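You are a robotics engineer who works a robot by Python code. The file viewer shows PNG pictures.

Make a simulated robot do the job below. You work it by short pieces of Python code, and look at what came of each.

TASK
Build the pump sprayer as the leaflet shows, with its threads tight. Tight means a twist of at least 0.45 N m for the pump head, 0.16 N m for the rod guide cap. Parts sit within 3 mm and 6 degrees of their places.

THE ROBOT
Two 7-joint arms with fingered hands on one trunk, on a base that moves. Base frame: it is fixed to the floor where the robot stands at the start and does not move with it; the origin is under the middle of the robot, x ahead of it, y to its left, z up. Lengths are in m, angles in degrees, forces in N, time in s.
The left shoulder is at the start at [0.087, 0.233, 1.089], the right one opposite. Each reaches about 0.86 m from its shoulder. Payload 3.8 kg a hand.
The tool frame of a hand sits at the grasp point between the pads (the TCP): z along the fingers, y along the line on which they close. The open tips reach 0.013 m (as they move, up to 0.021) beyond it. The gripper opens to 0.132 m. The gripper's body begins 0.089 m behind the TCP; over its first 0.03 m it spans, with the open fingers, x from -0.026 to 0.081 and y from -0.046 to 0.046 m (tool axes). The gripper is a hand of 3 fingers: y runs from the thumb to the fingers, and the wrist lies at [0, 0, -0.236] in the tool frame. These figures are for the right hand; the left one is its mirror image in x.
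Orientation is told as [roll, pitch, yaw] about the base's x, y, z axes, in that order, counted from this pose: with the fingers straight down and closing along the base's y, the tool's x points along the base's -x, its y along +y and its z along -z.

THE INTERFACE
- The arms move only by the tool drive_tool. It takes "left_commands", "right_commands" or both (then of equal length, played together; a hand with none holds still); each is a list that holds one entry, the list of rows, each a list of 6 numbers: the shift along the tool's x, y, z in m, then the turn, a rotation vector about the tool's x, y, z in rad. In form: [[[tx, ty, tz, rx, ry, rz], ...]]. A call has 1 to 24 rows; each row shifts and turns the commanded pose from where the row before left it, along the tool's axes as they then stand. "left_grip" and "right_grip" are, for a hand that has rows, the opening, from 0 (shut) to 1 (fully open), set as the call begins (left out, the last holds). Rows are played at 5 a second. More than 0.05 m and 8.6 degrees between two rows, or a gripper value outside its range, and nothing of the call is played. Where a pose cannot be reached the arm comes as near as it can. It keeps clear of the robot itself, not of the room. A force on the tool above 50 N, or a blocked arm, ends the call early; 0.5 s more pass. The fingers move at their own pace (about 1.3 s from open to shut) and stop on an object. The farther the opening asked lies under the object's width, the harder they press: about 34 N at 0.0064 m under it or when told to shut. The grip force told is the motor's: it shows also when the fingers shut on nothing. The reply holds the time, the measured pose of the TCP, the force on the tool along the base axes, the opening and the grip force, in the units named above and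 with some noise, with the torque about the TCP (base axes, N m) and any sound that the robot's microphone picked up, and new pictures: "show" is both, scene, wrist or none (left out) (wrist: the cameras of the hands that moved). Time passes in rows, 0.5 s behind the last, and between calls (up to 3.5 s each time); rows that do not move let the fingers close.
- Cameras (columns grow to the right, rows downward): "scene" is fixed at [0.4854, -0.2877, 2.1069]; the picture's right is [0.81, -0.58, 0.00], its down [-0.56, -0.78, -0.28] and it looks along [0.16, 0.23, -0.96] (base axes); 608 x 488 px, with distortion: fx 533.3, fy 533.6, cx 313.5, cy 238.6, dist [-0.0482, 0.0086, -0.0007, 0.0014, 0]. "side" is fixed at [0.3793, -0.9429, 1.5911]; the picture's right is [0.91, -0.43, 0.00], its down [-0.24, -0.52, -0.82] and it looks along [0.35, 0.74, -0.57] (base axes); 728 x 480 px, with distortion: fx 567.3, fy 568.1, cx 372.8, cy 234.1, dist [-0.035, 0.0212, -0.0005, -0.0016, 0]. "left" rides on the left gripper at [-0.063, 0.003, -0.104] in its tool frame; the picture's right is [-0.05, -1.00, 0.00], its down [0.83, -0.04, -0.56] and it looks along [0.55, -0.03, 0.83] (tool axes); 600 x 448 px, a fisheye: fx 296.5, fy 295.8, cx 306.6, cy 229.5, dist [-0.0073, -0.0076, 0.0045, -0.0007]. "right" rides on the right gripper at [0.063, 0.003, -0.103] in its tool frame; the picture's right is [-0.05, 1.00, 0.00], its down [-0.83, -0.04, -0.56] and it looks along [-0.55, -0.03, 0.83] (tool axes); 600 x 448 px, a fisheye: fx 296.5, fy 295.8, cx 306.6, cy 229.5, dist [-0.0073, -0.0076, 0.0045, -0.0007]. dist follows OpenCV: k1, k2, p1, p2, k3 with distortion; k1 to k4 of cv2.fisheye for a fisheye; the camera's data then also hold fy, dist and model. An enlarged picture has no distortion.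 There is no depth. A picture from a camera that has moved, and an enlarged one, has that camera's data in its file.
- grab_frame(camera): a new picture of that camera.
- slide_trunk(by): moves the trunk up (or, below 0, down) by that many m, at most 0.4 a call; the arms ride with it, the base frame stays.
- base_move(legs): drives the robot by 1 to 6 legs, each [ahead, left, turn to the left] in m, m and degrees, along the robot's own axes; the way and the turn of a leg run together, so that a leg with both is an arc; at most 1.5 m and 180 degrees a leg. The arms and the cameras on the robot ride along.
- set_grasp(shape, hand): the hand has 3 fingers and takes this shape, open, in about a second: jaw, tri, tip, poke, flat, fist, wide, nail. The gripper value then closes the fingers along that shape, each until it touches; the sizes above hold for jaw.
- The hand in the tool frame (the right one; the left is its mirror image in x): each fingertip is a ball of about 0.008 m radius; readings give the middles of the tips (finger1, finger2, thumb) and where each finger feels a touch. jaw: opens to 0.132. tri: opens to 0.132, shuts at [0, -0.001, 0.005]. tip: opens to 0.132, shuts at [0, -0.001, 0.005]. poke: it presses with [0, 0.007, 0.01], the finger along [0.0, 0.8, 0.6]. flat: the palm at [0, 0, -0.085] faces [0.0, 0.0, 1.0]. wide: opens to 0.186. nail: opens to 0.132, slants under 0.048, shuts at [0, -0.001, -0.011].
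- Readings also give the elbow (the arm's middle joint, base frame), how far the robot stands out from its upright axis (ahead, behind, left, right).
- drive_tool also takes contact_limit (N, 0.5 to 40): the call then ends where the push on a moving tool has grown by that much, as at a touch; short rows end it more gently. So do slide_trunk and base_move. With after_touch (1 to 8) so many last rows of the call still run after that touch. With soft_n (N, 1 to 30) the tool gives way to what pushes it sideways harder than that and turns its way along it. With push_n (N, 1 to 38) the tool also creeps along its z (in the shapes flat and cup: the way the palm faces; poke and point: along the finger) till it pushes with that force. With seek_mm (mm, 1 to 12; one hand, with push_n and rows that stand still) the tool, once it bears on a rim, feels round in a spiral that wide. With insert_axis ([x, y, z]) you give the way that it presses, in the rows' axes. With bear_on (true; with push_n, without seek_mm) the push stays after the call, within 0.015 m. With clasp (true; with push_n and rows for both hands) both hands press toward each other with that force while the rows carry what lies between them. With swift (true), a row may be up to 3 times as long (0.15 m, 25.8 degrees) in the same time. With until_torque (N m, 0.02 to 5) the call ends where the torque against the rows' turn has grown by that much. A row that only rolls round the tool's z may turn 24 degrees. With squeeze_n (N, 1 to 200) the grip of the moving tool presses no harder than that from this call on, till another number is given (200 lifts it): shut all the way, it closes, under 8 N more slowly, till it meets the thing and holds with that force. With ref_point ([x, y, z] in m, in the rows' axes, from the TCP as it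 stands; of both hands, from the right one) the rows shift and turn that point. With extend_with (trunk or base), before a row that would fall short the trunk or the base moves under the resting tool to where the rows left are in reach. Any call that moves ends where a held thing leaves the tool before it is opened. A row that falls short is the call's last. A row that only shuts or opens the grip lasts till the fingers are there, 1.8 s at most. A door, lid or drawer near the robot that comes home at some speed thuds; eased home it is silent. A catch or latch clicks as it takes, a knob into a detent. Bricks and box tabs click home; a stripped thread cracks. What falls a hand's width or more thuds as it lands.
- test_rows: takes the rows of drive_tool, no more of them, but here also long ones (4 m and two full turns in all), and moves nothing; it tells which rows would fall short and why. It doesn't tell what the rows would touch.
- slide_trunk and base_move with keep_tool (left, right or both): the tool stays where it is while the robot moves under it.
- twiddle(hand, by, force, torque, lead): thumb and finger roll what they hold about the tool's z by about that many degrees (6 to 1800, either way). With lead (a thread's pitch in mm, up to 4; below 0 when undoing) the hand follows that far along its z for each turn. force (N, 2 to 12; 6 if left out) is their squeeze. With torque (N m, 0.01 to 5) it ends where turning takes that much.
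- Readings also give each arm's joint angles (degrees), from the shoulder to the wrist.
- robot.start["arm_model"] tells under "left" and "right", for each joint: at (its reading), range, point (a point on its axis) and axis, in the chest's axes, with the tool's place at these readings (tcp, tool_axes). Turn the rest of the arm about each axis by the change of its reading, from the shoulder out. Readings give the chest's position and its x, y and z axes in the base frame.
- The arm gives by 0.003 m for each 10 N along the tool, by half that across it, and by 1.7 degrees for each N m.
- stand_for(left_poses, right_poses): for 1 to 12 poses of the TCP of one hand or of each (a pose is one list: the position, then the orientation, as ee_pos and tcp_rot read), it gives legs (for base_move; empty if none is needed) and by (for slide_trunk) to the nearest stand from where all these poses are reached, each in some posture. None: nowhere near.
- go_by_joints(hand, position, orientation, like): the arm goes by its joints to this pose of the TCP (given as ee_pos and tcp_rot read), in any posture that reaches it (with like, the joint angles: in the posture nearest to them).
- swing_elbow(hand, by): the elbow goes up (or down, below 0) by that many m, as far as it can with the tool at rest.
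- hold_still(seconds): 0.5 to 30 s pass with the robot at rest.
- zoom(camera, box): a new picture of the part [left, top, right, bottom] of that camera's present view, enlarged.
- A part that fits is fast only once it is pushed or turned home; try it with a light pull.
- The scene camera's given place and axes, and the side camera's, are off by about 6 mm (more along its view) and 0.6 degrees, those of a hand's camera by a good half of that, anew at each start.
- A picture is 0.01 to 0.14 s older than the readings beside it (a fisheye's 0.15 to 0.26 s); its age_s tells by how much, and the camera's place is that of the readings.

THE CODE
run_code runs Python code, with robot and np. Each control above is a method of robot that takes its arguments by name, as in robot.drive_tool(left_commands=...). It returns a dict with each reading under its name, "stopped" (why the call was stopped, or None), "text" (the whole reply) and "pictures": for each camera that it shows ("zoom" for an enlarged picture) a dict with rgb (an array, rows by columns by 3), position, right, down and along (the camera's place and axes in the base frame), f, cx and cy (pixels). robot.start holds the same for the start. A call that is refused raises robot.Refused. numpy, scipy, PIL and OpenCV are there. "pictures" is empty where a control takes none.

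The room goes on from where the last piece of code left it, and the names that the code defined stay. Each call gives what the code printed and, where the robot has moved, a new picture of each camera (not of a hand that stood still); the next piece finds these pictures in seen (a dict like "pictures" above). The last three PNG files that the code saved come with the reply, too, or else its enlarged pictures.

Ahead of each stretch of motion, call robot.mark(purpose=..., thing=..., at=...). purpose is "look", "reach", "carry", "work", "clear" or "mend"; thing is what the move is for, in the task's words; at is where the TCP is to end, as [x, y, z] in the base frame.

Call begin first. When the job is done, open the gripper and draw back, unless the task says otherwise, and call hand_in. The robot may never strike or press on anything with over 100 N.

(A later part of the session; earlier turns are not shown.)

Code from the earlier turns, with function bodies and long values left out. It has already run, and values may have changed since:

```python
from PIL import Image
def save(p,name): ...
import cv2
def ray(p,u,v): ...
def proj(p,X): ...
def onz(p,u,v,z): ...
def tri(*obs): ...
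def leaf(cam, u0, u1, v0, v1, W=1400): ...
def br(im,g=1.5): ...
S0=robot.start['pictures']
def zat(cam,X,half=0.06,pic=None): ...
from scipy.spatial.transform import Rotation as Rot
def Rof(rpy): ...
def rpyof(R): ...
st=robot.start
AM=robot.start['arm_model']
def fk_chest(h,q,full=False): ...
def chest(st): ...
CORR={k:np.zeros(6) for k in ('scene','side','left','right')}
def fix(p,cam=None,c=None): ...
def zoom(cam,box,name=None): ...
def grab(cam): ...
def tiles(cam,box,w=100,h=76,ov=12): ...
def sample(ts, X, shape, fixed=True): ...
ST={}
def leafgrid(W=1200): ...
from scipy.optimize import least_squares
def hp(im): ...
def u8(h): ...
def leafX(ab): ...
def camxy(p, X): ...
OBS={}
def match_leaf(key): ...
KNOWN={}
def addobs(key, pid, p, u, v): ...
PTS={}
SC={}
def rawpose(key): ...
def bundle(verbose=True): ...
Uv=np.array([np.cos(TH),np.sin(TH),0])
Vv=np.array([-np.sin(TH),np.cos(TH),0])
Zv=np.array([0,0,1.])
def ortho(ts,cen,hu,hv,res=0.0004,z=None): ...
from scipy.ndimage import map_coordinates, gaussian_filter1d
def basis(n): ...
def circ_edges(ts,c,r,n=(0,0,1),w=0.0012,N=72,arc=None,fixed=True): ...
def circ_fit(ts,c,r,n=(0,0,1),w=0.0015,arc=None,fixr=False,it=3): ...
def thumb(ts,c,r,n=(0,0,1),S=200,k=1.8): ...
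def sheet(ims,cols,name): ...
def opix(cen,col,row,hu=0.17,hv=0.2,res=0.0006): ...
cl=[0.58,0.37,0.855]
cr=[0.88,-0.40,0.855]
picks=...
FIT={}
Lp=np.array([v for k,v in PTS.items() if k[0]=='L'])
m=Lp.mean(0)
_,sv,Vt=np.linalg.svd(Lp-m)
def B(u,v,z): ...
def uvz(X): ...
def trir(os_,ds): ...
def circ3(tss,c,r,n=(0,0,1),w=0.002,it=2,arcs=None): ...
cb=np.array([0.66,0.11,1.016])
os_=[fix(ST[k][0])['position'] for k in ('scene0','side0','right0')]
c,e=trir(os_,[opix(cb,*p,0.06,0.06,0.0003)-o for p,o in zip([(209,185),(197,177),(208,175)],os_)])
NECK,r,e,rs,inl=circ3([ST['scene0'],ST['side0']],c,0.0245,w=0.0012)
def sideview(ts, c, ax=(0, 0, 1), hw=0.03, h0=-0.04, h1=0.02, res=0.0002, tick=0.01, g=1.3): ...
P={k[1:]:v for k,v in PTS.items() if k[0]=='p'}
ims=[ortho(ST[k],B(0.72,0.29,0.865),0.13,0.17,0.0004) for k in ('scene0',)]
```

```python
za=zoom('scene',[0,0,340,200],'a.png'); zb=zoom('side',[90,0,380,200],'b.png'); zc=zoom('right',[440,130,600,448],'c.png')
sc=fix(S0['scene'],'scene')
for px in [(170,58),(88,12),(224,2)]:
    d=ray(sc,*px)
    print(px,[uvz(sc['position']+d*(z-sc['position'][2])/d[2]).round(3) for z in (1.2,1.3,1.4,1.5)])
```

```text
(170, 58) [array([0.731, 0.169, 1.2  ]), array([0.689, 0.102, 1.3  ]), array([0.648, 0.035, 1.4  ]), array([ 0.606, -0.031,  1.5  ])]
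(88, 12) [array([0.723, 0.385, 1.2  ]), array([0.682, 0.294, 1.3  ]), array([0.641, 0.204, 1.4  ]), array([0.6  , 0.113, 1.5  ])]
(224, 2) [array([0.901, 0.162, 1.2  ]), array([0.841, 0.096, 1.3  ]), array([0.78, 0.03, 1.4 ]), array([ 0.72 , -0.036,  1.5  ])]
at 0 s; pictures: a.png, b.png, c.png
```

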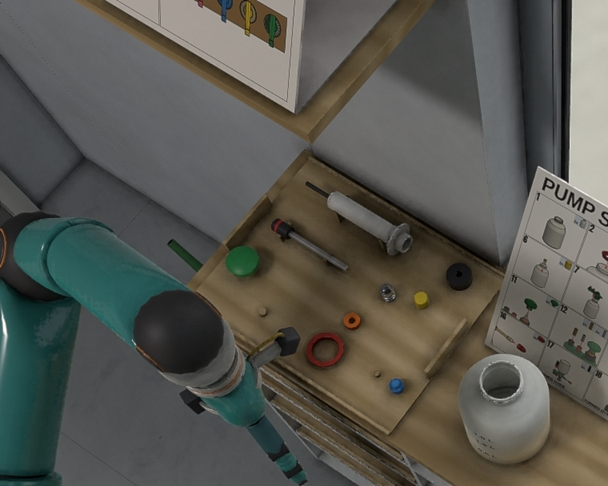

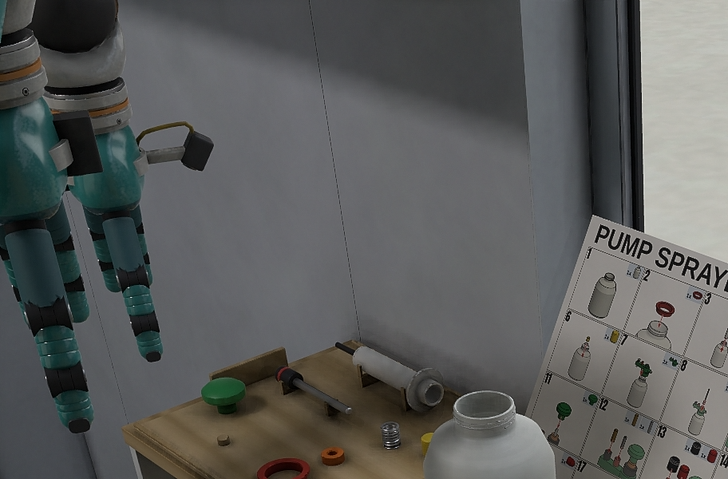

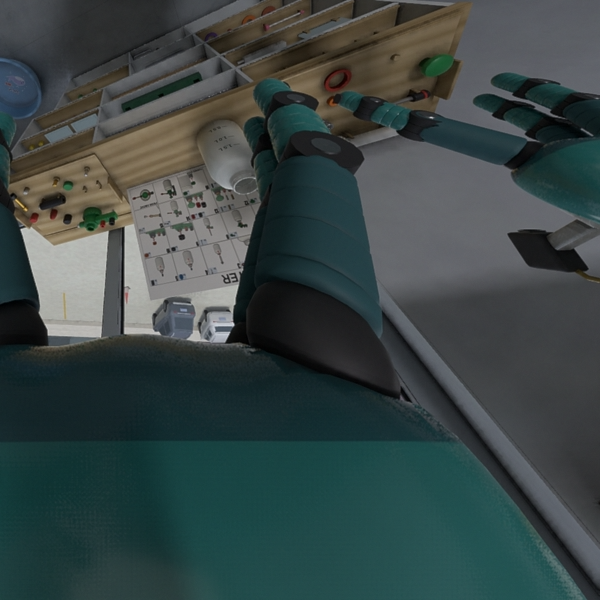

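```python
def Rt(h,z,cam):
    z=np.array(z,float); z/=np.linalg.norm(z); c=np.array(cam,float); c=c-z*(c@z); c/=np.linalg.norm(c)
    x=c if h=='right' else -c
    return np.stack([x,np.cross(z,x),z],1)
def Dr(az,el=0):
    # direction: azimuth from the bench's ahead (to the left), elevation
    a,e=np.radians(az),np.radians(el); return np.cos(e)*(np.cos(a)*Uv+np.sin(a)*Vv)+np.sin(e)*Zv
def chest_at(u,v,hd=21,dz=0):
    Rz=Rot.from_euler('z',hd,degrees=True).as_matrix(); return B(u,v,0)+Rz@np.array([0.0394,0,1.0739+dz]),Rz@np.array(st['chest axes']).T
def ik(h,Pw,Rw,ch,q0,it=120,mid=0.03):
    c,Rc=ch; Pt=Rc.T@(Pw-c); Rtg=Rc.T@Rw; rg=np.array(AM[h]['range']); q=np.array(q0,float); m=rg.mean(1); hw=(rg[:,1]-rg[:,0])/2
    for k in range(it):
        P_,A,pts,ax=fk_chest(h,q,True); e=np.r_[Pt-P_,0.3*Rot.from_matrix(Rtg@A.T).as_rotvec()]
        J=np.vstack([np.cross(ax,P_-pts).T,0.3*ax.T]); Ji=J.T@np.linalg.inv(J@J.T+1e-4*np.eye(6))
        s=(q-m)/hw; dq=Ji@e+(np.eye(7)-Ji@J)@(-mid*s**5*3)*(k<it-10)
        q=np.clip(q+np.degrees(dq)*min(1,0.3/(np.abs(dq).max()+1e-9)),rg[:,0],rg[:,1])
    return q,np.linalg.norm(e),np.minimum(q-rg[:,0],rg[:,1]-q).min(),c+Rc@pts[3]
keyp=[('left','ring',B(0.6,0.148,0.855),-Zv,Dr(-90)),('left','ringin',B(0.66,-0.136,1.05),-Zv,Dr(-90)),
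('left','cyl',B(0.79,0.21,0.877),Dr(0,-65),Dr(-90)),('left','cylin',B(0.66,-0.136,1.17),Dr(-65,0),Zv),('left','cylin2',B(0.66,-0.136,1.05),Dr(-65,0),Zv),
('left','holdb',B(0.66,-0.136,0.93),Dr(-60,-15),Zv),('left','holdb2',B(0.66,-0.136,0.93),Dr(-30,-15),Zv),('left','rodin',B(0.66,-0.136,1.22),Dr(-65,0),Zv),('left','knobin',B(0.66,-0.136,1.18),-Zv,Dr(-90)),('left','knob',B(0.64,0.33,0.87),-Zv,Dr(-90)),('left','gcap',B(0.8,0.06,0.86),Dr(0,-80),Dr(-90)),
('right','head',B(0.8,-0.62,0.89),-Zv,Dr(-90)),('right','head',B(0.8,-0.62,0.89),-Zv,Dr(90)),('right','headin',B(0.66,-0.136,1.1),-Zv,Dr(180)),('right','red',B(0.735,-0.815,0.86),-Zv,Dr(180)),('right','holdb',B(0.66,-0.136,0.93),Dr(60,-15),Zv),('right','noz',B(0.6,-0.32,1.06),Dr(70,0),Zv),('right','hand',B(0.6,-0.2,0.95),Dr(45,0),Zv)]
for (u,v) in ((0.2,-0.22),):
    ch=chest_at(u,v); print(u,v)
    for h,n,Pw,z,cam in keyp:
        q,e,mg,el=ik(h,Pw,Rt(h,z,cam),ch,AM[h]['at']); print(h,n,q.round(0),'err %.4f margin %.0f'%(e,mg),uvz(el).round(2))
```

```text
0.2 -0.22
left ring [  83.  105.  -60.  124.  -81.   78. -138.] err 0.0000 margin 20 [0.36 0.32 1.15]
left ringin [ 139.   59.  -80.   99.  -62.   97. -108.] err 0.0000 margin 18 [0.55 0.14 1.24]
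left cyl [  91.   96.  -67.   99.  -93.   60. -151.] err 0.0000 margin 21 [0.41 0.31 1.13]
left cylin [ 63.  90. -12. 132. -65.  15. -99.] err 0.0000 margin 12 [0.4  0.32 1.08]
left cylin2 [  75.   97.  -54.  136. -108.  -12.  -72.] err 0.0000 margin 8 [0.39 0.32 1.11]
left holdb [  41.   74.  -22.  136. -113.   21.  -85.] err 0.0000 margin 8 [0.38 0.31 0.97]
left holdb2 [  30.   20.  -11.  144. -164.   73.  -79.] err 0.0744 margin 0 [0.32 0.11 0.76]
left rodin [ 76.  93. -17. 129. -59.  18. -97.] err 0.0000 margin 15 [0.41 0.31 1.12]
left knobin [ 153.   54.  -81.   78.  -54.  111. -116.] err 0.0000 margin 4 [0.52 0.1  1.3 ]
left knob [  81.  109.  -65.   91.  -73.   79. -172.] err 0.0195 margin 0 [0.35 0.32 1.16]
left gcap [ 108.   74.  -79.   92.  -89.   77. -137.] err 0.0000 margin 35 [0.52 0.24 1.12]
right head [ 107.   76.  -75.   70.   98.  -91. -161.] err 0.0000 margin 11 [ 0.51 -0.69  1.12]
right head [111.  77. -81.  70. 101. -88.  18.] err 0.0000 margin 27 [ 0.51 -0.69  1.13]
right headin [ 145.   28.  -75.   67.  116. -104.  -15.] err 0.0000 margin 11 [ 0.56 -0.41  1.25]
right red [  96.   89.  -75.   56.  103.  -86. -100.] err 0.0000 margin 29 [ 0.45 -0.73  1.11]
right holdb [ 129.   54. -117.  133.  154.   44.   37.] err 0.0000 margin 10 [ 0.58 -0.57  1.17]
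right noz [ 132.  110. -119.  133.  164.  -31.  -42.] err 0.3138 margin 0 [ 0.34 -0.76  1.16]
right hand [ 86.  60. -90. 144. 143.  69.   5.] err 0.0712 margin 0 [ 0.53 -0.65  0.99]
at 0 s; pictures: none, as the robot has not moved
```

```python
seeds={'left':[[100,80,-60,110,-80,80,-100],[60,80,-30,125,-90,15,-90],[100,80,-60,110,-80,80,20]],
'right':[[110,76,-75,90,100,-90,0],[110,76,-75,90,100,-90,100],[60,80,-30,125,90,-15,90],[60,60,-50,125,60,-30,90]]}
def bestik(h,Pw,Rw,ch):
    return max((ik(h,Pw,Rw,ch,s,it=70) for s in seeds[h]),key=lambda r:r[2]-r[1]*5000)
for (u,v) in ((0.14,-0.24),(0.10,-0.25)):
    ch=chest_at(u,v); print(u,v)
    for h,n,Pw,z,cam in keyp:
        q,e,mg,el=bestik(h,Pw,Rt(h,z,cam),ch); print(h,n,q.round(0),'err %.4f margin %.0f'%(e,mg),uvz(el).round(2))
```

```text
0.14 -0.24
left ring [  75.   95.  -47.  109.  -84.   86. -144.] err 0.0000 margin 28 [0.34 0.3  1.11]
left ringin [ 138.   56.  -82.   86.  -65.   99. -119.] err 0.0000 margin 16 [0.49 0.11 1.23]
left cyl [  94.   86.  -67.   80.  -91.   63. -161.] err 0.0000 margin 11 [0.4  0.27 1.11]
left cylin [  65.   75.   -8.  119.  -66.   31. -107.] err 0.0000 margin 25 [0.39 0.27 1.02]
left cylin2 [  47.   61.   -4.  121.  -73.   33. -121.] err 0.0000 margin 23 [0.36 0.25 0.92]
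left holdb [  52.   78.  -31.  124.  -84.   17. -110.] err 0.0000 margin 20 [0.35 0.29 0.99]
left holdb2 [  38.   30.   -8.  141. -157.   65.  -74.] err 0.0000 margin 3 [0.31 0.14 0.79]
left rodin [  75.   78.  -11.  116.  -64.   34. -103.] err 0.0000 margin 28 [0.4  0.27 1.05]
left knobin [ 152.   50.  -86.   63.  -59.  112. -129.] err 0.0000 margin 3 [0.47 0.06 1.29]
left knob [  70.   94.  -41.   72.  -85.   91. -172.] err 0.0454 margin 0 [0.34 0.3  1.1 ]
left gcap [ 106.   65.  -74.   72.  -90.   80. -149.] err 0.0000 margin 23 [0.49 0.18 1.1 ]
right head [ 110.   61.  -75.   46.   94.  -93. -170.] err 0.0000 margin 2 [ 0.5  -0.64  1.11]
right head [112.  62. -78.  46.  97. -92.  10.] err 0.0000 margin 23 [ 0.5  -0.64  1.11]
right headin [ 146.   17.  -75.   40.  110. -108.  -31.] err 0.0000 margin 7 [ 0.49 -0.36  1.23]
right red [ 101.   72.  -72.   32.   96.  -90. -107.] err 0.0000 margin 25 [ 0.46 -0.7   1.09]
right holdb [ 63.  30. -33. 119.  39. -49. 102.] err 0.0000 margin 25 [ 0.44 -0.57  0.84]
right noz [ 45.  62.  -2. 131. 106. -33.  65.] err 0.0000 margin 13 [ 0.34 -0.74  0.92]
right hand [ 36.  18. -27. 139.  12. -46. 100.] err 0.0000 margin 5 [ 0.29 -0.55  0.76]
0.1 -0.25
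left ring [  84.   91.  -55.   99.  -85.   87. -149.] err 0.0000 margin 23 [0.33 0.27 1.1 ]
left ringin [ 137.   53.  -84.   75.  -67.  100. -127.] err 0.0000 margin 15 [0.46 0.08 1.22]
left cyl [  97.   79.  -68.   66.  -90.   64. -169.] err 0.0000 margin 3 [0.39 0.23 1.1 ]
left cylin [  69.   69.   -9.  110.  -65.   38. -113.] err 0.0000 margin 34 [0.37 0.24 1.  ]
left cylin2 [  52.   55.   -3.  112.  -71.   41. -126.] err 0.0000 margin 32 [0.34 0.22 0.9 ]
left holdb [  52.   69.  -24.  115.  -79.   27. -120.] err 0.0000 margin 29 [0.32 0.26 0.96]
left holdb2 [  42.   35.   -8.  134. -153.   60.  -73.] err 0.0000 margin 10 [0.3  0.14 0.81]
left rodin [  78.   71.  -12.  107.  -63.   40. -109.] err 0.0000 margin 37 [0.38 0.24 1.04]
left knobin [ 151.   44.  -89.   49.  -61.  114. -139.] err 0.0000 margin 1 [0.44 0.02 1.28]
left knob [  86.   87.  -55.   58.  -87.   92. -172.] err 0.0778 margin 0 [0.35 0.27 1.09]
left gcap [ 108.   58.  -75.   55.  -89.   80. -159.] err 0.0000 margin 13 [0.47 0.14 1.09]
right head [ 108.   41.  -22.   18.   40. -101.  172.] err 0.0089 margin 0 [ 0.5  -0.54  1.12]
right head [114.  47. -73.  19.  90. -94.  -2.] err 0.0075 margin 17 [ 0.51 -0.54  1.11]
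right headin [ 145.   10.  -70.   24.  100. -110.  -41.] err 0.0132 margin 5 [ 0.42 -0.3   1.22]
right red [ 104.   64.  -69.   19.   90.  -92. -111.] err 0.0184 margin 17 [ 0.48 -0.63  1.09]
right holdb [ 68.  31. -35. 110.  44. -44.  99.] err 0.0000 margin 34 [ 0.42 -0.57  0.87]
right noz [ 52.  58.  -7. 123. 106. -36.  62.] err 0.0000 margin 21 [ 0.34 -0.73  0.91]
right hand [ 42.  18. -25. 131.  15. -44. 101.] err 0.0000 margin 13 [ 0.29 -0.55  0.77]
at 0 s; pictures: none, as the robot has not moved
```

```python
from scipy.spatial.transform import Slerp
LAST=dict(robot.start); LOG=[]
def upd(r):
    global LAST
    if 'left_ee_pos' in r or 'right_ee_pos' in r: LAST={**LAST,**r}; LOG.append({k:v for k,v in r.items() if k!='pictures'})
    return r
def pose(h): return np.array(LAST[h+'_ee_pos']),Rof(LAST[h+'_tcp_rot'])
def path(P0,R0_,wps,vmax=0.035,wmax=7.0,blend=0.03,n=None,ease=True):
    Ps=[np.array(P0,float)]+[np.array(w[0],float) for w in wps]; Rs=[R0_]
    for w in wps: Rs.append(Rs[-1] if w[1] is None else w[1])
    rr=Rot.from_matrix(np.array(Rs)); s=[0]
    for i in range(1,len(Ps)):
        v=wps[i-1][2] if len(wps[i-1])>2 else vmax
        s.append(s[-1]+max(np.linalg.norm(Ps[i]-Ps[i-1])/v,np.degrees((rr[i]*rr[i-1].inv()).magnitude())/wmax,1e-3))
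    s=np.array(s); S=s[-1]; sl=Slerp(s,rr); Ps=np.array(Ps)
    N=n or max(1,int(np.ceil(S+(1.0 if ease and S>1.5 else 0)-1e-6)))
    w=np.ones(N)
    if ease and N>2: w[0]=w[-1]=0.5
    ts=np.cumsum(w)/w.sum()*S; out=[]
    for t in ts:
        hb=min(blend/vmax,t,S-t) if blend else 0
        tt=np.clip(t+np.linspace(-hb,hb,9),0,S)
        out.append((np.array([np.interp(tt,s,Ps[:,k]).mean() for k in range(3)]),sl(tt).mean().as_matrix()))
    return out
def rows_of(P0,R0_,pl):
    rows=[];P_,R_=np.array(P0),R0_
    for Pn,Rn in pl:
        rows.append([float(x) for x in np.r_[R_.T@(Pn-P_),Rot.from_matrix(R_.T@Rn).as_rotvec()]]); P_,R_=Pn,Rn
    return rows
def mkrows(h,wps,**k):
    P0,R0_=pose(h); return rows_of(P0,R0_,path(P0,R0_,wps,**k))
def show(r,hs):
    if r.get('stopped'): print('STOPPED:',r['stopped'])
    for h in hs:
        P_,R_=pose(h)
        print(h,'t',LAST['time'],'uvz',uvz(P_).round(4),'rot',LAST[h+'_tcp_rot'],'F',uvz(LAST[h+'_ft_force']).round(1),'M',uvz(LAST[h+'_moment']).round(2),'w',LAST[h+'_gripper_width'],'g',LAST[h+'_grip_force'],'q',LAST[h+'_joint angles'])
    known=('time','left_','right_','trunk travel','robot x','stands out','chest ')
    for l in r['text'].split('\n'):
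        if not l.startswith(known) or 'touch' in l or 'mean' in l: print('  |',l)
def drive(L=None,R=None,lg=None,rg=None,**k):
    a={}
    if L is not None: a['left_commands']=[L]
    if R is not None: a['right_commands']=[R]
    if lg is not None: a['left_grip']=float(lg)
    if rg is not None: a['right_grip']=float(rg)
    r=upd(robot.drive_tool(**a,**k)); show(r,[h for h,x in (('left',L),('right',R)) if x is not None]); return r
def test(L=None,R=None):
    a={}
    if L is not None: a['left_commands']=[L]
    if R is not None: a['right_commands']=[R]
    r=robot.test_rows(**a); print(r['text']); return r
def mark(p,t,at): robot.mark(purpose=p,thing=t,at=[round(float(x),4) for x in at])
Z6=[0.]*6
Lr=mkrows('left',[([0.44,0.368,0.97],Rof([0,0,0]))],n=11); Rr=mkrows('right',[([0.46,-0.38,1.0],Rof([0,0,0]))],n=11)
print(np.abs(np.array(Rr)).max(0)); test(Lr,Rr)
print(uvz([0.44,0.368,0.97]),uvz([0.44,0.368+0.084,0.97]))
```

```text
[0.0111 0.0254 0.0239 0.0002 0.     0.0003]
every row is in reach
left fingertips at the last pose, as now bent (base frame): [[0.451, 0.441, 0.964], [0.427, 0.441, 0.964], [0.439, 0.292, 0.965]]
right fingertips at the last pose, as now bent (base frame): [[0.448, -0.307, 0.995], [0.472, -0.307, 0.995], [0.461, -0.456, 0.996]]
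[0.5427 0.1859 0.97  ] [0.5728 0.2643 0.97  ]
at 0 s; pictures: scene, side
```

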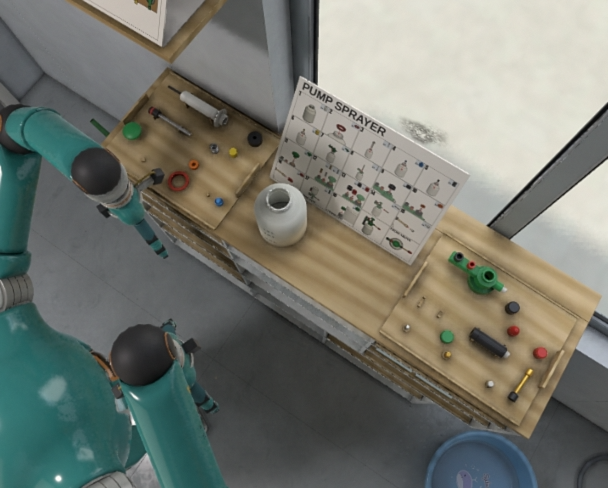

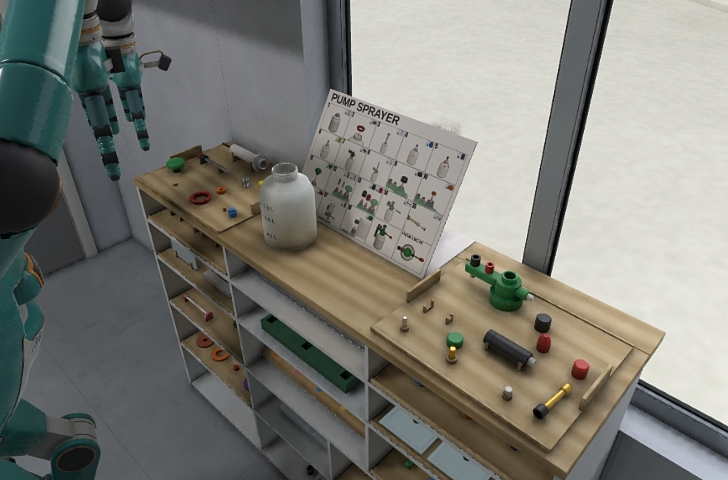

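```python
mark('reach','seal ring',[0.44,0.368,0.97])
r=drive(Lr,Rr,lg=0.54)
print(r['text'])
ST['left1']=tiles('left',[150,0,450,260],150,112); ST['right1']=tiles('right',[200,270,480,440],100,75)
tgt=B(0.16,-0.22,0)[:2]-np.array(LAST['robot x, y, heading'][:2]); a=np.radians(10.5)
leg=np.array([[np.cos(a),np.sin(a)],[-np.sin(a),np.cos(a)]])@tgt/(np.sin(a)/a); print(leg)
mark('reach','seal ring',B(0.6,0.148,0.97))
r=upd(robot.base_move(legs=[[float(leg[0]),float(leg[1]),21.0]])); print(r['text']); show(r,['left','right'])
save(grab('left'),'a.png'); save(grab('right'),'b.png')
```

```text
left t 2.6 uvz [0.5418 0.1849 0.9684] rot [-0.1, 0.0, 0.0] F [-0.4  0.6 -0.1] M [-0.02 -0.02  0.01] w 0.0718 g 0.1 q [113.6, 101.5, -72.1, 112.0, -71.7, 95.2, -51.7]
right t 2.6 uvz [ 0.2936 -0.5218  0.9992] rot [0.2, 0.0, -0.2] F [-0.   0.2  0.1] M [ 0.04 -0.01 -0.01] w 0.132 g 0.1 q [136.3, 99.3, -94.3, 104.0, 110.2, -96.6, -57.1]
  | left joints allow a turn about the tool's z of: [120.0, -220.0]
  | right joints allow a turn about the tool's z of: [230.0, -110.0]
time: 2.6
left_ee_pos: [0.4395, 0.3668, 0.9684]
left_tcp_rot: [-0.1, 0.0, 0.0]
left_ft_force: [-0.6, 0.4, -0.1]
left_moment: [-0.01, -0.03, 0.01]
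left_gripper_width: 0.0718
left_grip_force: 0.1
left_shape: jaw
left_fingertips: [[-0.0122, 0.0428, 0.0051], [0.0122, 0.0428, 0.0041], [0.0004, -0.0448, 0.0043]]
left_joint angles: [113.6, 101.5, -72.1, 112.0, -71.7, 95.2, -51.7]
left_elbow: [0.1891, 0.5306, 1.1666]
right_ee_pos: [0.4611, -0.3819, 0.9992]
right_tcp_rot: [0.2, 0.0, -0.2]
right_ft_force: [-0.1, 0.2, 0.1]
right_moment: [0.04, 0.0, -0.01]
right_gripper_width: 0.132
right_grip_force: 0.1
right_shape: jaw
right_fingertips: [[0.0119, 0.0742, 0.0054], [-0.0121, 0.0741, 0.005], [0.0, -0.0748, 0.0038]]
right_joint angles: [136.3, 99.3, -94.3, 104.0, 110.2, -96.6, -57.1]
right_elbow: [0.1973, -0.5175, 1.1912]
left joints allow a turn about the tool's z of: [120.0, -220.0]
right joints allow a turn about the tool's z of: [230.0, -110.0]
trunk travel left (down, up): [-0.375, 0.107]
robot x, y, heading: [0.0018, -0.0007, -0.0]
stands out: [0.527, 0.28, 0.603, 0.592]
chest position: [0.0419, -0.0007, 1.0736]
chest axes: [[0.892, 0.0, -0.452], [0.0, 1.0, 0.0], [0.452, 0.0, 0.892]]
[ 0.1969 -0.1872]
time: 5.2
left_ee_pos: [0.504, 0.3535, 0.9683]
left_tcp_rot: [0.0, 0.0, 21.1]
left_ft_force: [0.3, -0.4, 0.6]
left_moment: [0.0, 0.01, -0.02]
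left_gripper_width: 0.0718
left_grip_force: 0.1
left_shape: jaw
left_fingertips: [[-0.0122, 0.0428, 0.0051], [0.0122, 0.0428, 0.0041], [0.0004, -0.0448, 0.0043]]
left_joint angles: [113.6, 101.5, -72.0, 112.1, -71.7, 95.3, -51.6]
left_elbow: [0.213, 0.418, 1.1682]
right_ee_pos: [0.7913, -0.338, 0.9998]
right_tcp_rot: [0.1, 0.0, 20.9]
right_ft_force: [-0.2, -0.4, 0.0]
right_moment: [0.0, -0.01, -0.01]
right_gripper_width: 0.132
right_grip_force: 0.0
right_shape: jaw
right_fingertips: [[0.0119, 0.0742, 0.0054], [-0.0121, 0.0741, 0.005], [0.0, -0.0748, 0.0038]]
right_joint angles: [136.3, 99.3, -94.2, 104.1, 110.2, -96.6, -57.0]
right_elbow: [0.5964, -0.5581, 1.191]
trunk travel left (down, up): [-0.374, 0.108]
robot x, y, heading: [0.2244, -0.1474, 20.7]
stands out: [0.527, 0.28, 0.602, 0.593]
chest position: [0.2646, -0.1312, 1.074]
chest axes: [[0.8325, 0.3198, -0.4523], [-0.3585, 0.9335, 0.0003], [0.4224, 0.1619, 0.8919]]
left t 5.2 uvz [0.5972 0.1494 0.9683] rot [0.0, 0.0, 21.1] F [ 0.1 -0.5  0.6] M [ 0.    0.01 -0.02] w 0.0718 g 0.1 q [113.6, 101.5, -72.0, 112.1, -71.7, 95.3, -51.6]
right t 5.2 uvz [ 0.6176 -0.5991  0.9998] rot [0.1, 0.0, 20.9] F [-0.3 -0.3  0. ] M [-0.   -0.01 -0.01] w 0.132 g 0.0 q [136.3, 99.3, -94.2, 104.1, 110.2, -96.6, -57.0]
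at 5 s; pictures: scene, right, left, side, a.png, b.png
```

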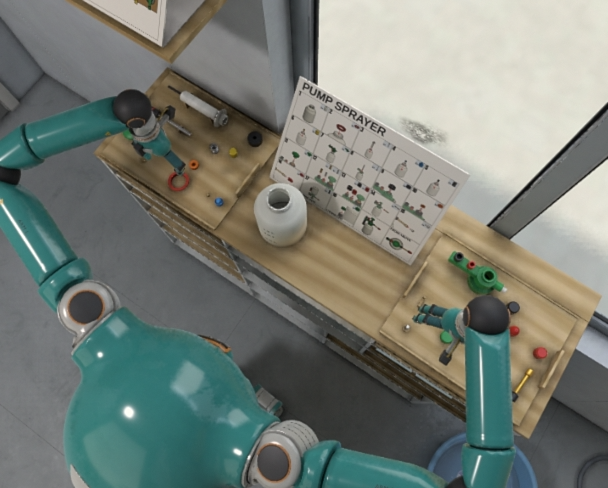

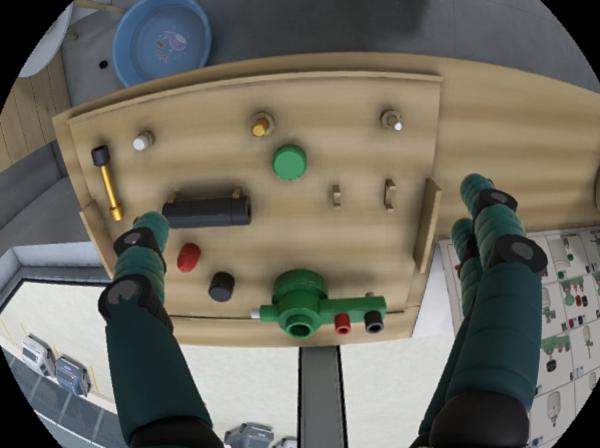

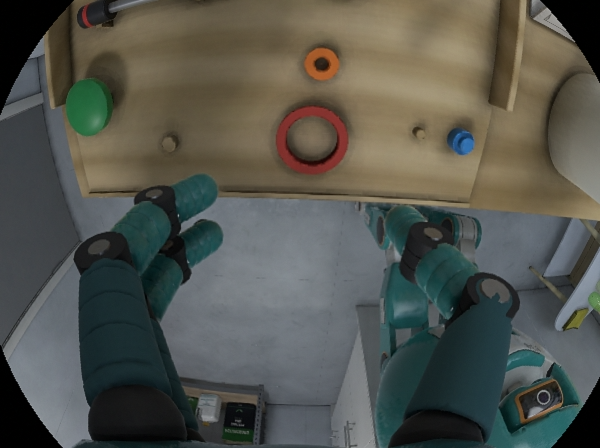

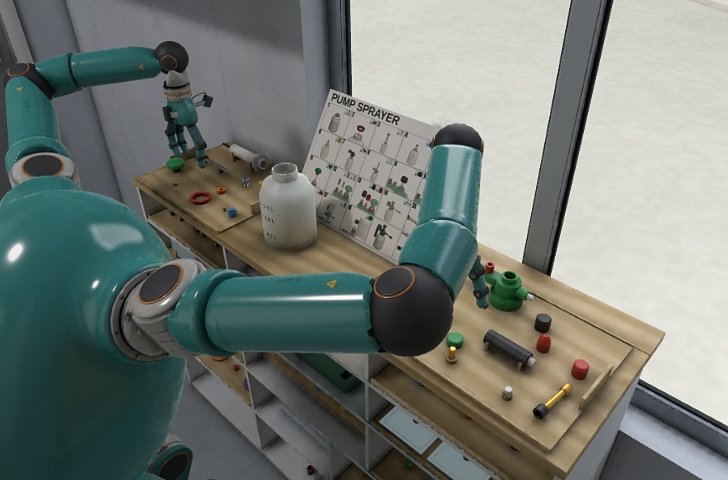

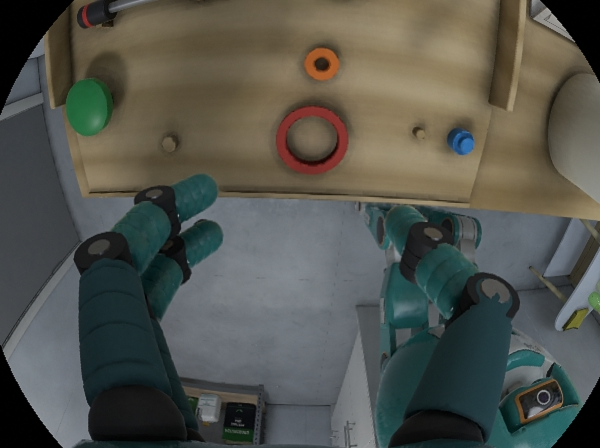

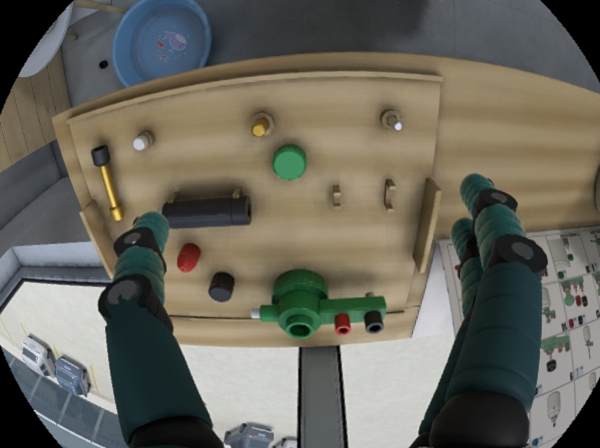

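```python
ST['left2']=tiles('left',[260,30,380,185],110,85)+tiles('left',[395,100,495,175],100,75)+tiles('left',[55,0,200,165],120,90)
ST['right2']=tiles('right',[80,100,420,350],120,90)+tiles('right',[520,225,600,420],90,70)
for k,h,lg in (('left0','left',robot.start),('left1','left',LOG[0]),('left2','left',LAST),('right0','right',robot.start),('right1','right',LOG[0]),('right2','right',LAST)):
    p=ST[k][0]; R_=Rof(lg[h+'_tcp_rot']); print(k,R_.T@(p['position']-lg[h+'_ee_pos']),R_.T@p['along'],R_.T@p['right'])
    c,Rc=chest(lg); P_,A=fk_chest(h,lg[h+'_joint angles']); print('   fk-read',(c+Rc@P_-lg[h+'_ee_pos'])*1e3)
for k in ('right1','right2'):
    try: match_leaf(k)
    except Exception as e: print(k,e)
RAD={'ring':0.027,'orange':0.0049,'peg1':0.0063,'gcap':0.0128,'blk':0.0118,'red':0.0103,'noz':0.0036,'steel':0.0029,'brass':0.0044,'swirl':0.0057,'yellow':0.0097}
ims=[]
def addcirc(key,pid,w=0.003,minl=0.4):
    c,rf,inl=circ_fit(ST[key],PTS['p'+pid],RAD[pid],w=w,it=4); print(key,pid,round(rf*1e3,2),round(inl,2),(uvz(c-PTS['p'+pid])*1e3).round(1))
    ims.append(thumb(ST[key],c,rf,S=160)); FIT[pid,key]=(c,rf,inl)
    if inl>minl: OBS.setdefault(key,{})['p'+pid]=camxy(fix(ST[key][0]),c)[0]
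for key in ('left1','left2'):
    for pid in ('ring','orange','peg1'): addcirc(key,pid,w=0.002)
for key in ('right1','right2'):
    for pid in ('gcap','blk','red','noz','steel','brass','swirl'): addcirc(key,pid,w=0.0015)
sheet(ims,7,'a.png')
```

```text
Traceback (most recent call last):
  File "code20", line 3, in <module>
    ST['right2']=tiles('right',[80,100,420,350],120,90)+tiles('right',[520,225,600,420],90,70)
                                                        ~~~~~^^^^^^^^^^^^^^^^^^^^^^^^^^^^^^^^^
  File "code9", line 20, in tiles
    out.append(zoom(cam,[x,y,x+w,y+h]))
               ~~~~^^^^^^^^^^^^^^^^^^^
  File "code9", line 10, in zoom
    p=robot.zoom(camera=cam,box=[float(b) for b in box])['pictures']['zoom']; p['cam']=cam
      ~~~~~~~~~~^^^^^^^^^^^^^^^^^^^^^^^^^^^^^^^^^^^^^^^^
Refused: 610.0 is not a number from 0 to 600
at 5 s; pictures: 166_zoom.png, 167_zoom.png, 168_zoom.png
```

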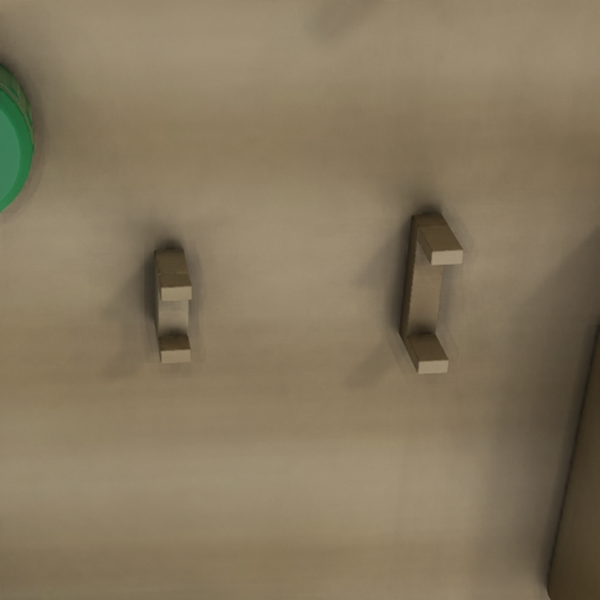

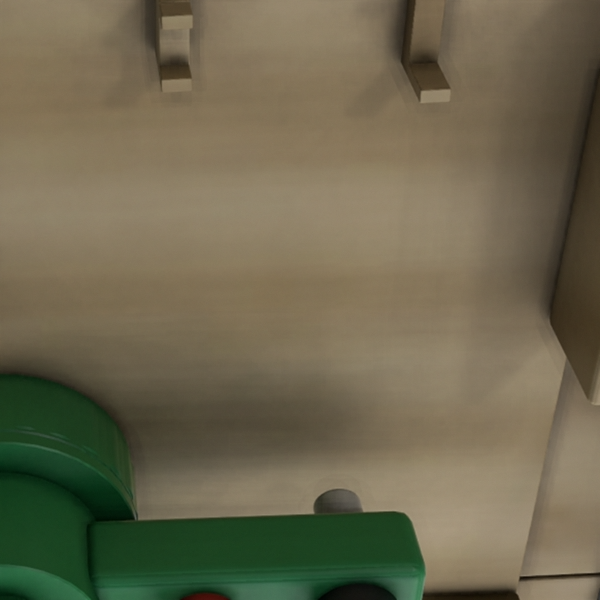

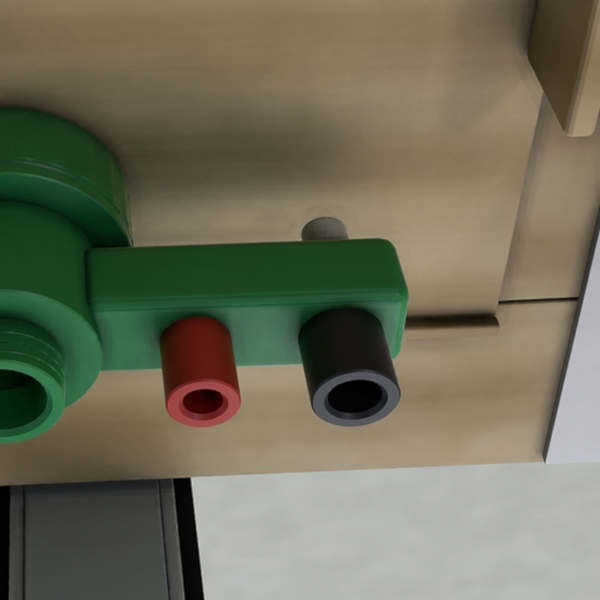

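```python
SZ={'scene':(608,488),'side':(728,480),'left':(600,448),'right':(600,448)}
def zoom(cam,box,name=None):
    W,H=SZ[cam]; b=[float(x) for x in box]
    dx=max(0,-b[0])-max(0,b[2]-W); dy=max(0,-b[1])-max(0,b[3]-H)
    b=[max(0,b[0]+dx),max(0,b[1]+dy),min(W,b[2]+dx),min(H,b[3]+dy)]
    p=robot.zoom(camera=cam,box=b)['pictures']['zoom']; p['cam']=cam
    if name: save(p,name)
    return p
ST['right2']=tiles('right',[80,100,420,350],110,110)+tiles('right',[520,225,600,420],80,80)
for k,h,lg in (('left0','left',robot.start),('left1','left',LOG[0]),('left2','left',LAST),('right0','right',robot.start),('right1','right',LOG[0]),('right2','right',LAST)):
    p=ST[k][0]; R_=Rof(lg[h+'_tcp_rot']); print(k,R_.T@(p['position']-lg[h+'_ee_pos']),R_.T@p['along'],R_.T@p['right'])
    c,Rc=chest(lg); P_,A=fk_chest(h,lg[h+'_joint angles']); print('   fk-read',(c+Rc@P_-lg[h+'_ee_pos'])*1e3)
for k in ('right1','right2'):
    try: match_leaf(k)
    except Exception as e: print(k,e)
RAD={'ring':0.027,'orange':0.0049,'peg1':0.0063,'gcap':0.0128,'blk':0.0118,'red':0.0103,'noz':0.0036,'steel':0.0029,'brass':0.0044,'swirl':0.0057,'yellow':0.0097}
ims=[]
def addcirc(key,pid,w=0.003,minl=0.4):
  try:
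    c,rf,inl=circ_fit(ST[key],PTS['p'+pid],RAD[pid],w=w,it=4); print(key,pid,round(rf*1e3,2),round(inl,2),(uvz(c-PTS['p'+pid])*1e3).round(1))
    ims.append(thumb(ST[key],c,rf,S=160)); FIT[pid,key]=(c,rf,inl)
    if inl>minl: OBS.setdefault(key,{})['p'+pid]=camxy(fix(ST[key][0]),c)[0]
  except Exception as e: print(key,pid,'fail')
for key in ('left1','left2'):
    for pid in ('ring','orange','peg1'): addcirc(key,pid,w=0.002)
for key in ('right1','right2'):
    for pid in ('gcap','blk','red','noz','steel','brass','swirl'): addcirc(key,pid,w=0.0015)
sheet(ims,7,'a.png')
```

```text
left0 [-0.0623  0.0042 -0.1027] [ 0.5537 -0.0279  0.8322] [-0.0524 -0.9986  0.0014]
   fk-read [-0.9947 -0.5557 -0.8309]
left1 [-0.0645  0.0043 -0.1043] [ 0.5546 -0.0291  0.8317] [-0.0519 -0.9986 -0.0005]
   fk-read [0.955  0.1689 0.2944]
left2 [-0.0644  0.004  -0.1034] [ 0.5554 -0.0298  0.8311] [-0.0537 -0.9986  0.    ]
   fk-read [0.5164 0.9994 1.14  ]
right0 [ 0.065   0.0028 -0.1033] [-0.5542 -0.0277  0.8319] [-0.0498  0.9988  0.0001]
   fk-read [-0.308  -1.6461 -1.1694]
right1 [ 0.0652  0.0039 -0.1036] [-0.5541 -0.0269  0.832 ] [-0.0497  0.9988 -0.0009]
   fk-read [-0.0731 -0.4093  0.6497]
right2 [ 0.063   0.0041 -0.1033] [-0.5546 -0.0285  0.8317] [-0.0523  0.9987 -0.0006]
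   fk-read [1.0649 1.3189 0.5595]
right1 OpenCV(4.12.0) /io/opencv/modules/calib3d/src/fundam.cpp:390: error: (-28:Unknown error code -28) The input arrays should have at least 4 corresponding point sets to calculate Homography in function 'findHomography'

right2 617 83 [0.0862 0.2011]
left1 ring 26.78 0.89 [2.2 1.  0. ]
left1 orange 4.94 0.56 [2.1 0.9 0. ]
left1 peg1 6.37 0.83 [2.6 0.5 0. ]
left2 ring 26.94 0.76 [-0.6 -2.9  0. ]
left2 orange 3.87 0.53 [-0.3 -1.9  0. ]
left2 peg1 6.5 0.76 [-0.3 -2.6  0. ]
right1 gcap 12.56 0.39 [-1.5  0.3  0. ]
right1 blk 12.02 0.44 [-1.2 -0.2  0. ]
right1 red 10.61 0.51 [-1.5  0.4  0. ]
right1 noz 3.29 0.4 [ 0.3 -0.2  0. ]
right1 steel 2.69 0.46 [ 0.4 -2.   0. ]
right1 brass 4.45 0.43 [-0. -2.  0.]
right1 swirl 5.19 0.5 [ 0.6 -1.3  0. ]
right2 gcap 12.78 1.0 [ 0.6 -0.2  0. ]
right2 blk 11.95 0.79 [ 0.9 -0.9  0. ]
right2 red 9.34 0.33 [0.7 0.5 0. ]
right2 noz 3.93 0.62 [ 0.9 -0.7  0. ]
right2 steel 2.9 0.69 [0.6 0.3 0. ]
right2 brass 4.47 0.74 [0.5 0.1 0. ]
right2 swirl 6.06 0.65 [-0.1 -0.4  0. ]
at 5 s; pictures: a.png
```

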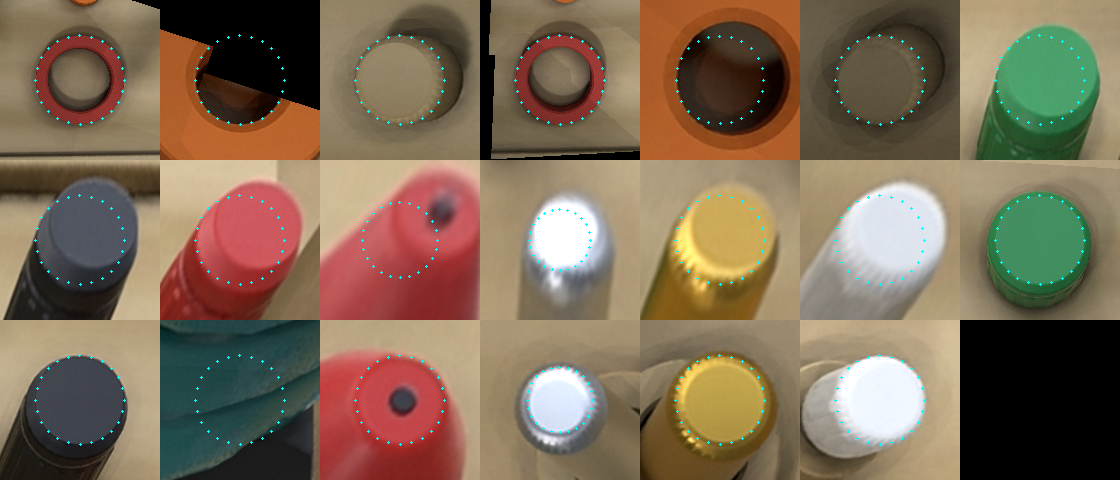

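```python
for k in ('left1','right1'): OBS.pop(k,None)
OBS['left2'].pop('porange',None); OBS['right2'].pop('pred',None)
c,rf,inl=circ_fit(ST['left2'],PTS['porange']+B(-0.0006,-0.0029,0),0.0049,w=0.0006); print(rf,inl); OBS['left2']['porange']=camxy(fix(ST['left2'][0]),c)[0]
import inspect
def bundle(verbose=True):
    keys=[k for k in OBS if OBS[k]]; cams=list(CORR)
    ids={}
    for k in keys:
        for i in OBS[k]: ids.setdefault(i,[]).append(k)
    ids={i:v for i,v in ids.items() if len(v)>1 or i in KNOWN}; il=list(ids); ix={i:n for n,i in enumerate(il)}
    hk=[k for k in keys if rawpose(k)[2] in('left','right')]
    raw={k:rawpose(k) for k in keys}
    D={k:(np.array([ix[i] for i in OBS[k] if i in ix],int),np.array([OBS[k][i] for i in OBS[k] if i in ix]).reshape(-1,3),np.array([(0.2 if i[0]=='L' else (0.25 if i not in KNOWN else 1.0)) for i in OBS[k] if i in ix])*1e-3) for k in keys}
    def poses(x):
        out={}
        for k in keys:
            o,Rm,cam=raw[k]; c=x[6*cams.index(cam):][:6].copy()
            if k in hk: c=c+x[24+6*hk.index(k):][:6]
            out[k]=(o+Rm@c[:3],Rm@Rot.from_rotvec(c[3:]).as_matrix())
        return out
    def points(P):
        A=np.zeros((len(il),3,3));b=np.zeros((len(il),3))
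        for k in keys:
            j,d,s=D[k]; o,Rm=P[k]; d=d@Rm.T; M=(np.eye(3)-d[:,:,None]*d[:,None,:])/s[:,None,None]**2
            A[j]+=M; b[j]+=M@o
        for i,(X,s) in KNOWN.items():
            if i in ix: A[ix[i]]+=np.eye(3)/s**2; b[ix[i]]+=X/s**2
        return np.linalg.solve(A,b[...,None])[...,0]
    def res(x,det=False):
        P=poses(x); X=points(P); r=[];dd={}
        for k in keys:
            j,d,s=D[k]; o,Rm=P[k]; e=np.cross(X[j]-o,d@Rm.T); dd[k]=np.linalg.norm(e,axis=1); r.append((e/s[:,None]).ravel())
        for i,(Y,s) in KNOWN.items():
            if i in ix: r.append((X[ix[i]]-Y)/s); dd[i]=X[ix[i]]-Y
        for n,cam in enumerate(cams):
            f=1 if cam in('scene','side') else 0.5
            r.append(x[6*n:6*n+3]/(0.005*f)); r.append(x[6*n+3:6*n+6]/(0.008*f))
        for n in range(len(hk)): r.append(x[24+6*n:][:3]/0.0007); r.append(x[24+6*n+3:][:3]/0.0015)
        return (X,dd) if det else np.concatenate(r)
    x0=np.concatenate([CORR[c] for c in cams]+[SC.get(k,np.zeros(6)) for k in hk])
    s=least_squares(res,x0,x_scale=1e-3,loss='soft_l1',f_scale=2.5,max_nfev=60)
    X,dd=res(s.x,True)
    for n,cam in enumerate(cams): CORR[cam]=s.x[6*n:6*n+6]
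    for n,k in enumerate(hk):
        SC[k]=s.x[24+6*n:][:6]
        for p in ST[k]: p['sc']=SC[k]
    for i in il: PTS[i]=X[ix[i]]
    if verbose:
        cov=np.linalg.inv(s.jac.T@s.jac); sd=np.sqrt(np.diag(cov))
        for n,cam in enumerate(cams): print(cam,(CORR[cam][:3]*1000).round(1),np.degrees(CORR[cam][3:]).round(2),'sd',(sd[6*n:][:3]*1000).round(1),np.degrees(sd[6*n+3:][:3]).round(2))
        for k in keys:
            if len(dd[k]): print(k,len(dd[k]),'med %.2f max %.2f mm'%(np.median(dd[k])*1e3,dd[k].max()*1e3),*(((SC[k][:3]*1e3).round(1),np.degrees(SC[k][3:]).round(2)) if k in hk else ''))
        for i in KNOWN:
            if i in dd: print(i,(dd[i]*1e3).round(1))
def fix(p,cam=None,c=None):
    cam=cam or p['cam']; c=CORR[cam]+p.get('sc',0) if c is None else c
    Rm=np.stack([p['right'],p['down'],p['along']],1); U,_,Vt=np.linalg.svd(Rm); Rm=U@Vt
    Rn=Rm@Rot.from_rotvec(c[3:]).as_matrix()
    q=dict(p); q['position']=p['position']+Rm@c[:3]; q['right'],q['down'],q['along']=Rn.T; q['cam']=cam
    return q
bundle()
for k,v in PTS.items():
    if k[0]=='p': print(k,uvz(v))
def near(cam,X,half=0.03):
    p=fix(grab(cam)); q=proj(p,X); d=np.linalg.norm(np.array(X)-p['position']); h=half/d*p['f']; W,H=SZ[cam]
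    a=1 if cam in('left','right') else W/H
    return zoom(cam,[q[0]-h*a,q[1]-h,q[0]+h*a,q[1]+h])
def marks(p,Xs,name=None,g=1.3,rad=None):
    im=br(p['rgb'],g).copy(); f=fix(p)
    for X in Xs:
        q=proj(f,X); cv2.drawMarker(im,(int(round(q[0])),int(round(q[1]))),(255,0,255),cv2.MARKER_CROSS,10,1)
        if rad: cv2.circle(im,(int(round(q[0])),int(round(q[1]))),int(round(rad*f['f']/((X-f['position'])@f['along']))),(0,255,255),1)
    if name: Image.fromarray(im).save(name)
    return im
def tips(h): P_,R_=pose(h); return P_+np.array(LAST[h+'_fingertips'])@R_.T
marks(near('side',pose('left')[0],0.06),tips('left'),'a.png',rad=0.008)
marks(near('scene',pose('left')[0],0.06),tips('left'),'b.png',rad=0.008)
marks(zoom('left',[150,130,450,300]),tips('left'),'c.png',rad=0.008)
```

```text
0.004988847054333903 1.0
scene [-4.1 -4.5  0.1] [ 0.55 -0.08 -0.77] sd [1.9 2.2 2.1] [0.11 0.09 0.1 ]
side [-1.4 -2.2  0.7] [ 0.19  0.07 -0.02] sd [2.  2.2 2.2] [0.11 0.09 0.1 ]
left [-0.2 -2.5 -1.5] [0.14 0.06 0.03] sd [1.4 1.5 1.6] [0.18 0.16 0.15]
right [-1.2 -1.   1.8] [ 0.11 -0.18  0.25] sd [1.3 1.1 1.2] [0.11 0.1  0.12]
scene0 197 med 0.03 max 0.81 mm
side0 196 med 0.03 max 1.87 mm
right0 139 med 0.05 max 2.02 mm [-0.1  0.1  0.3] [ 0.03 -0.01  0.07]
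left0 4 med 0.12 max 0.14 mm [ 0.7 -0.1 -0.2] [0.02 0.04 0.03]
right2 89 med 0.03 max 0.23 mm [ 0.  -0.2 -0.1] [-0.01 -0.01 -0.04]
left2 3 med 0.09 max 0.09 mm [-0.7 -0.1  0. ] [ 0.   -0.03 -0.03]
lthumb0 [-0.2 -0.   0.3]
rthumb0 [0.4 0.1 0.2]
pring [0.601  0.1469 0.8576]
porange [0.6595 0.1437 0.8555]
pyellow [0.7431 0.0771 0.8669]
ppeg1 [0.5967 0.2626 0.8541]
pgcap [ 0.6463 -0.616   0.8621]
pblk [ 0.7918 -0.7102  0.8719]
pred [ 0.7348 -0.8148  0.8719]
pnoz [ 0.7452 -0.7388  0.879 ]
psteel [ 0.611  -0.5264  0.8755]
pbrass [ 0.6097 -0.6365  0.8759]
pswirl [ 0.6089 -0.752   0.8656]
at 5 s; pictures: a.png, b.png, c.png
```

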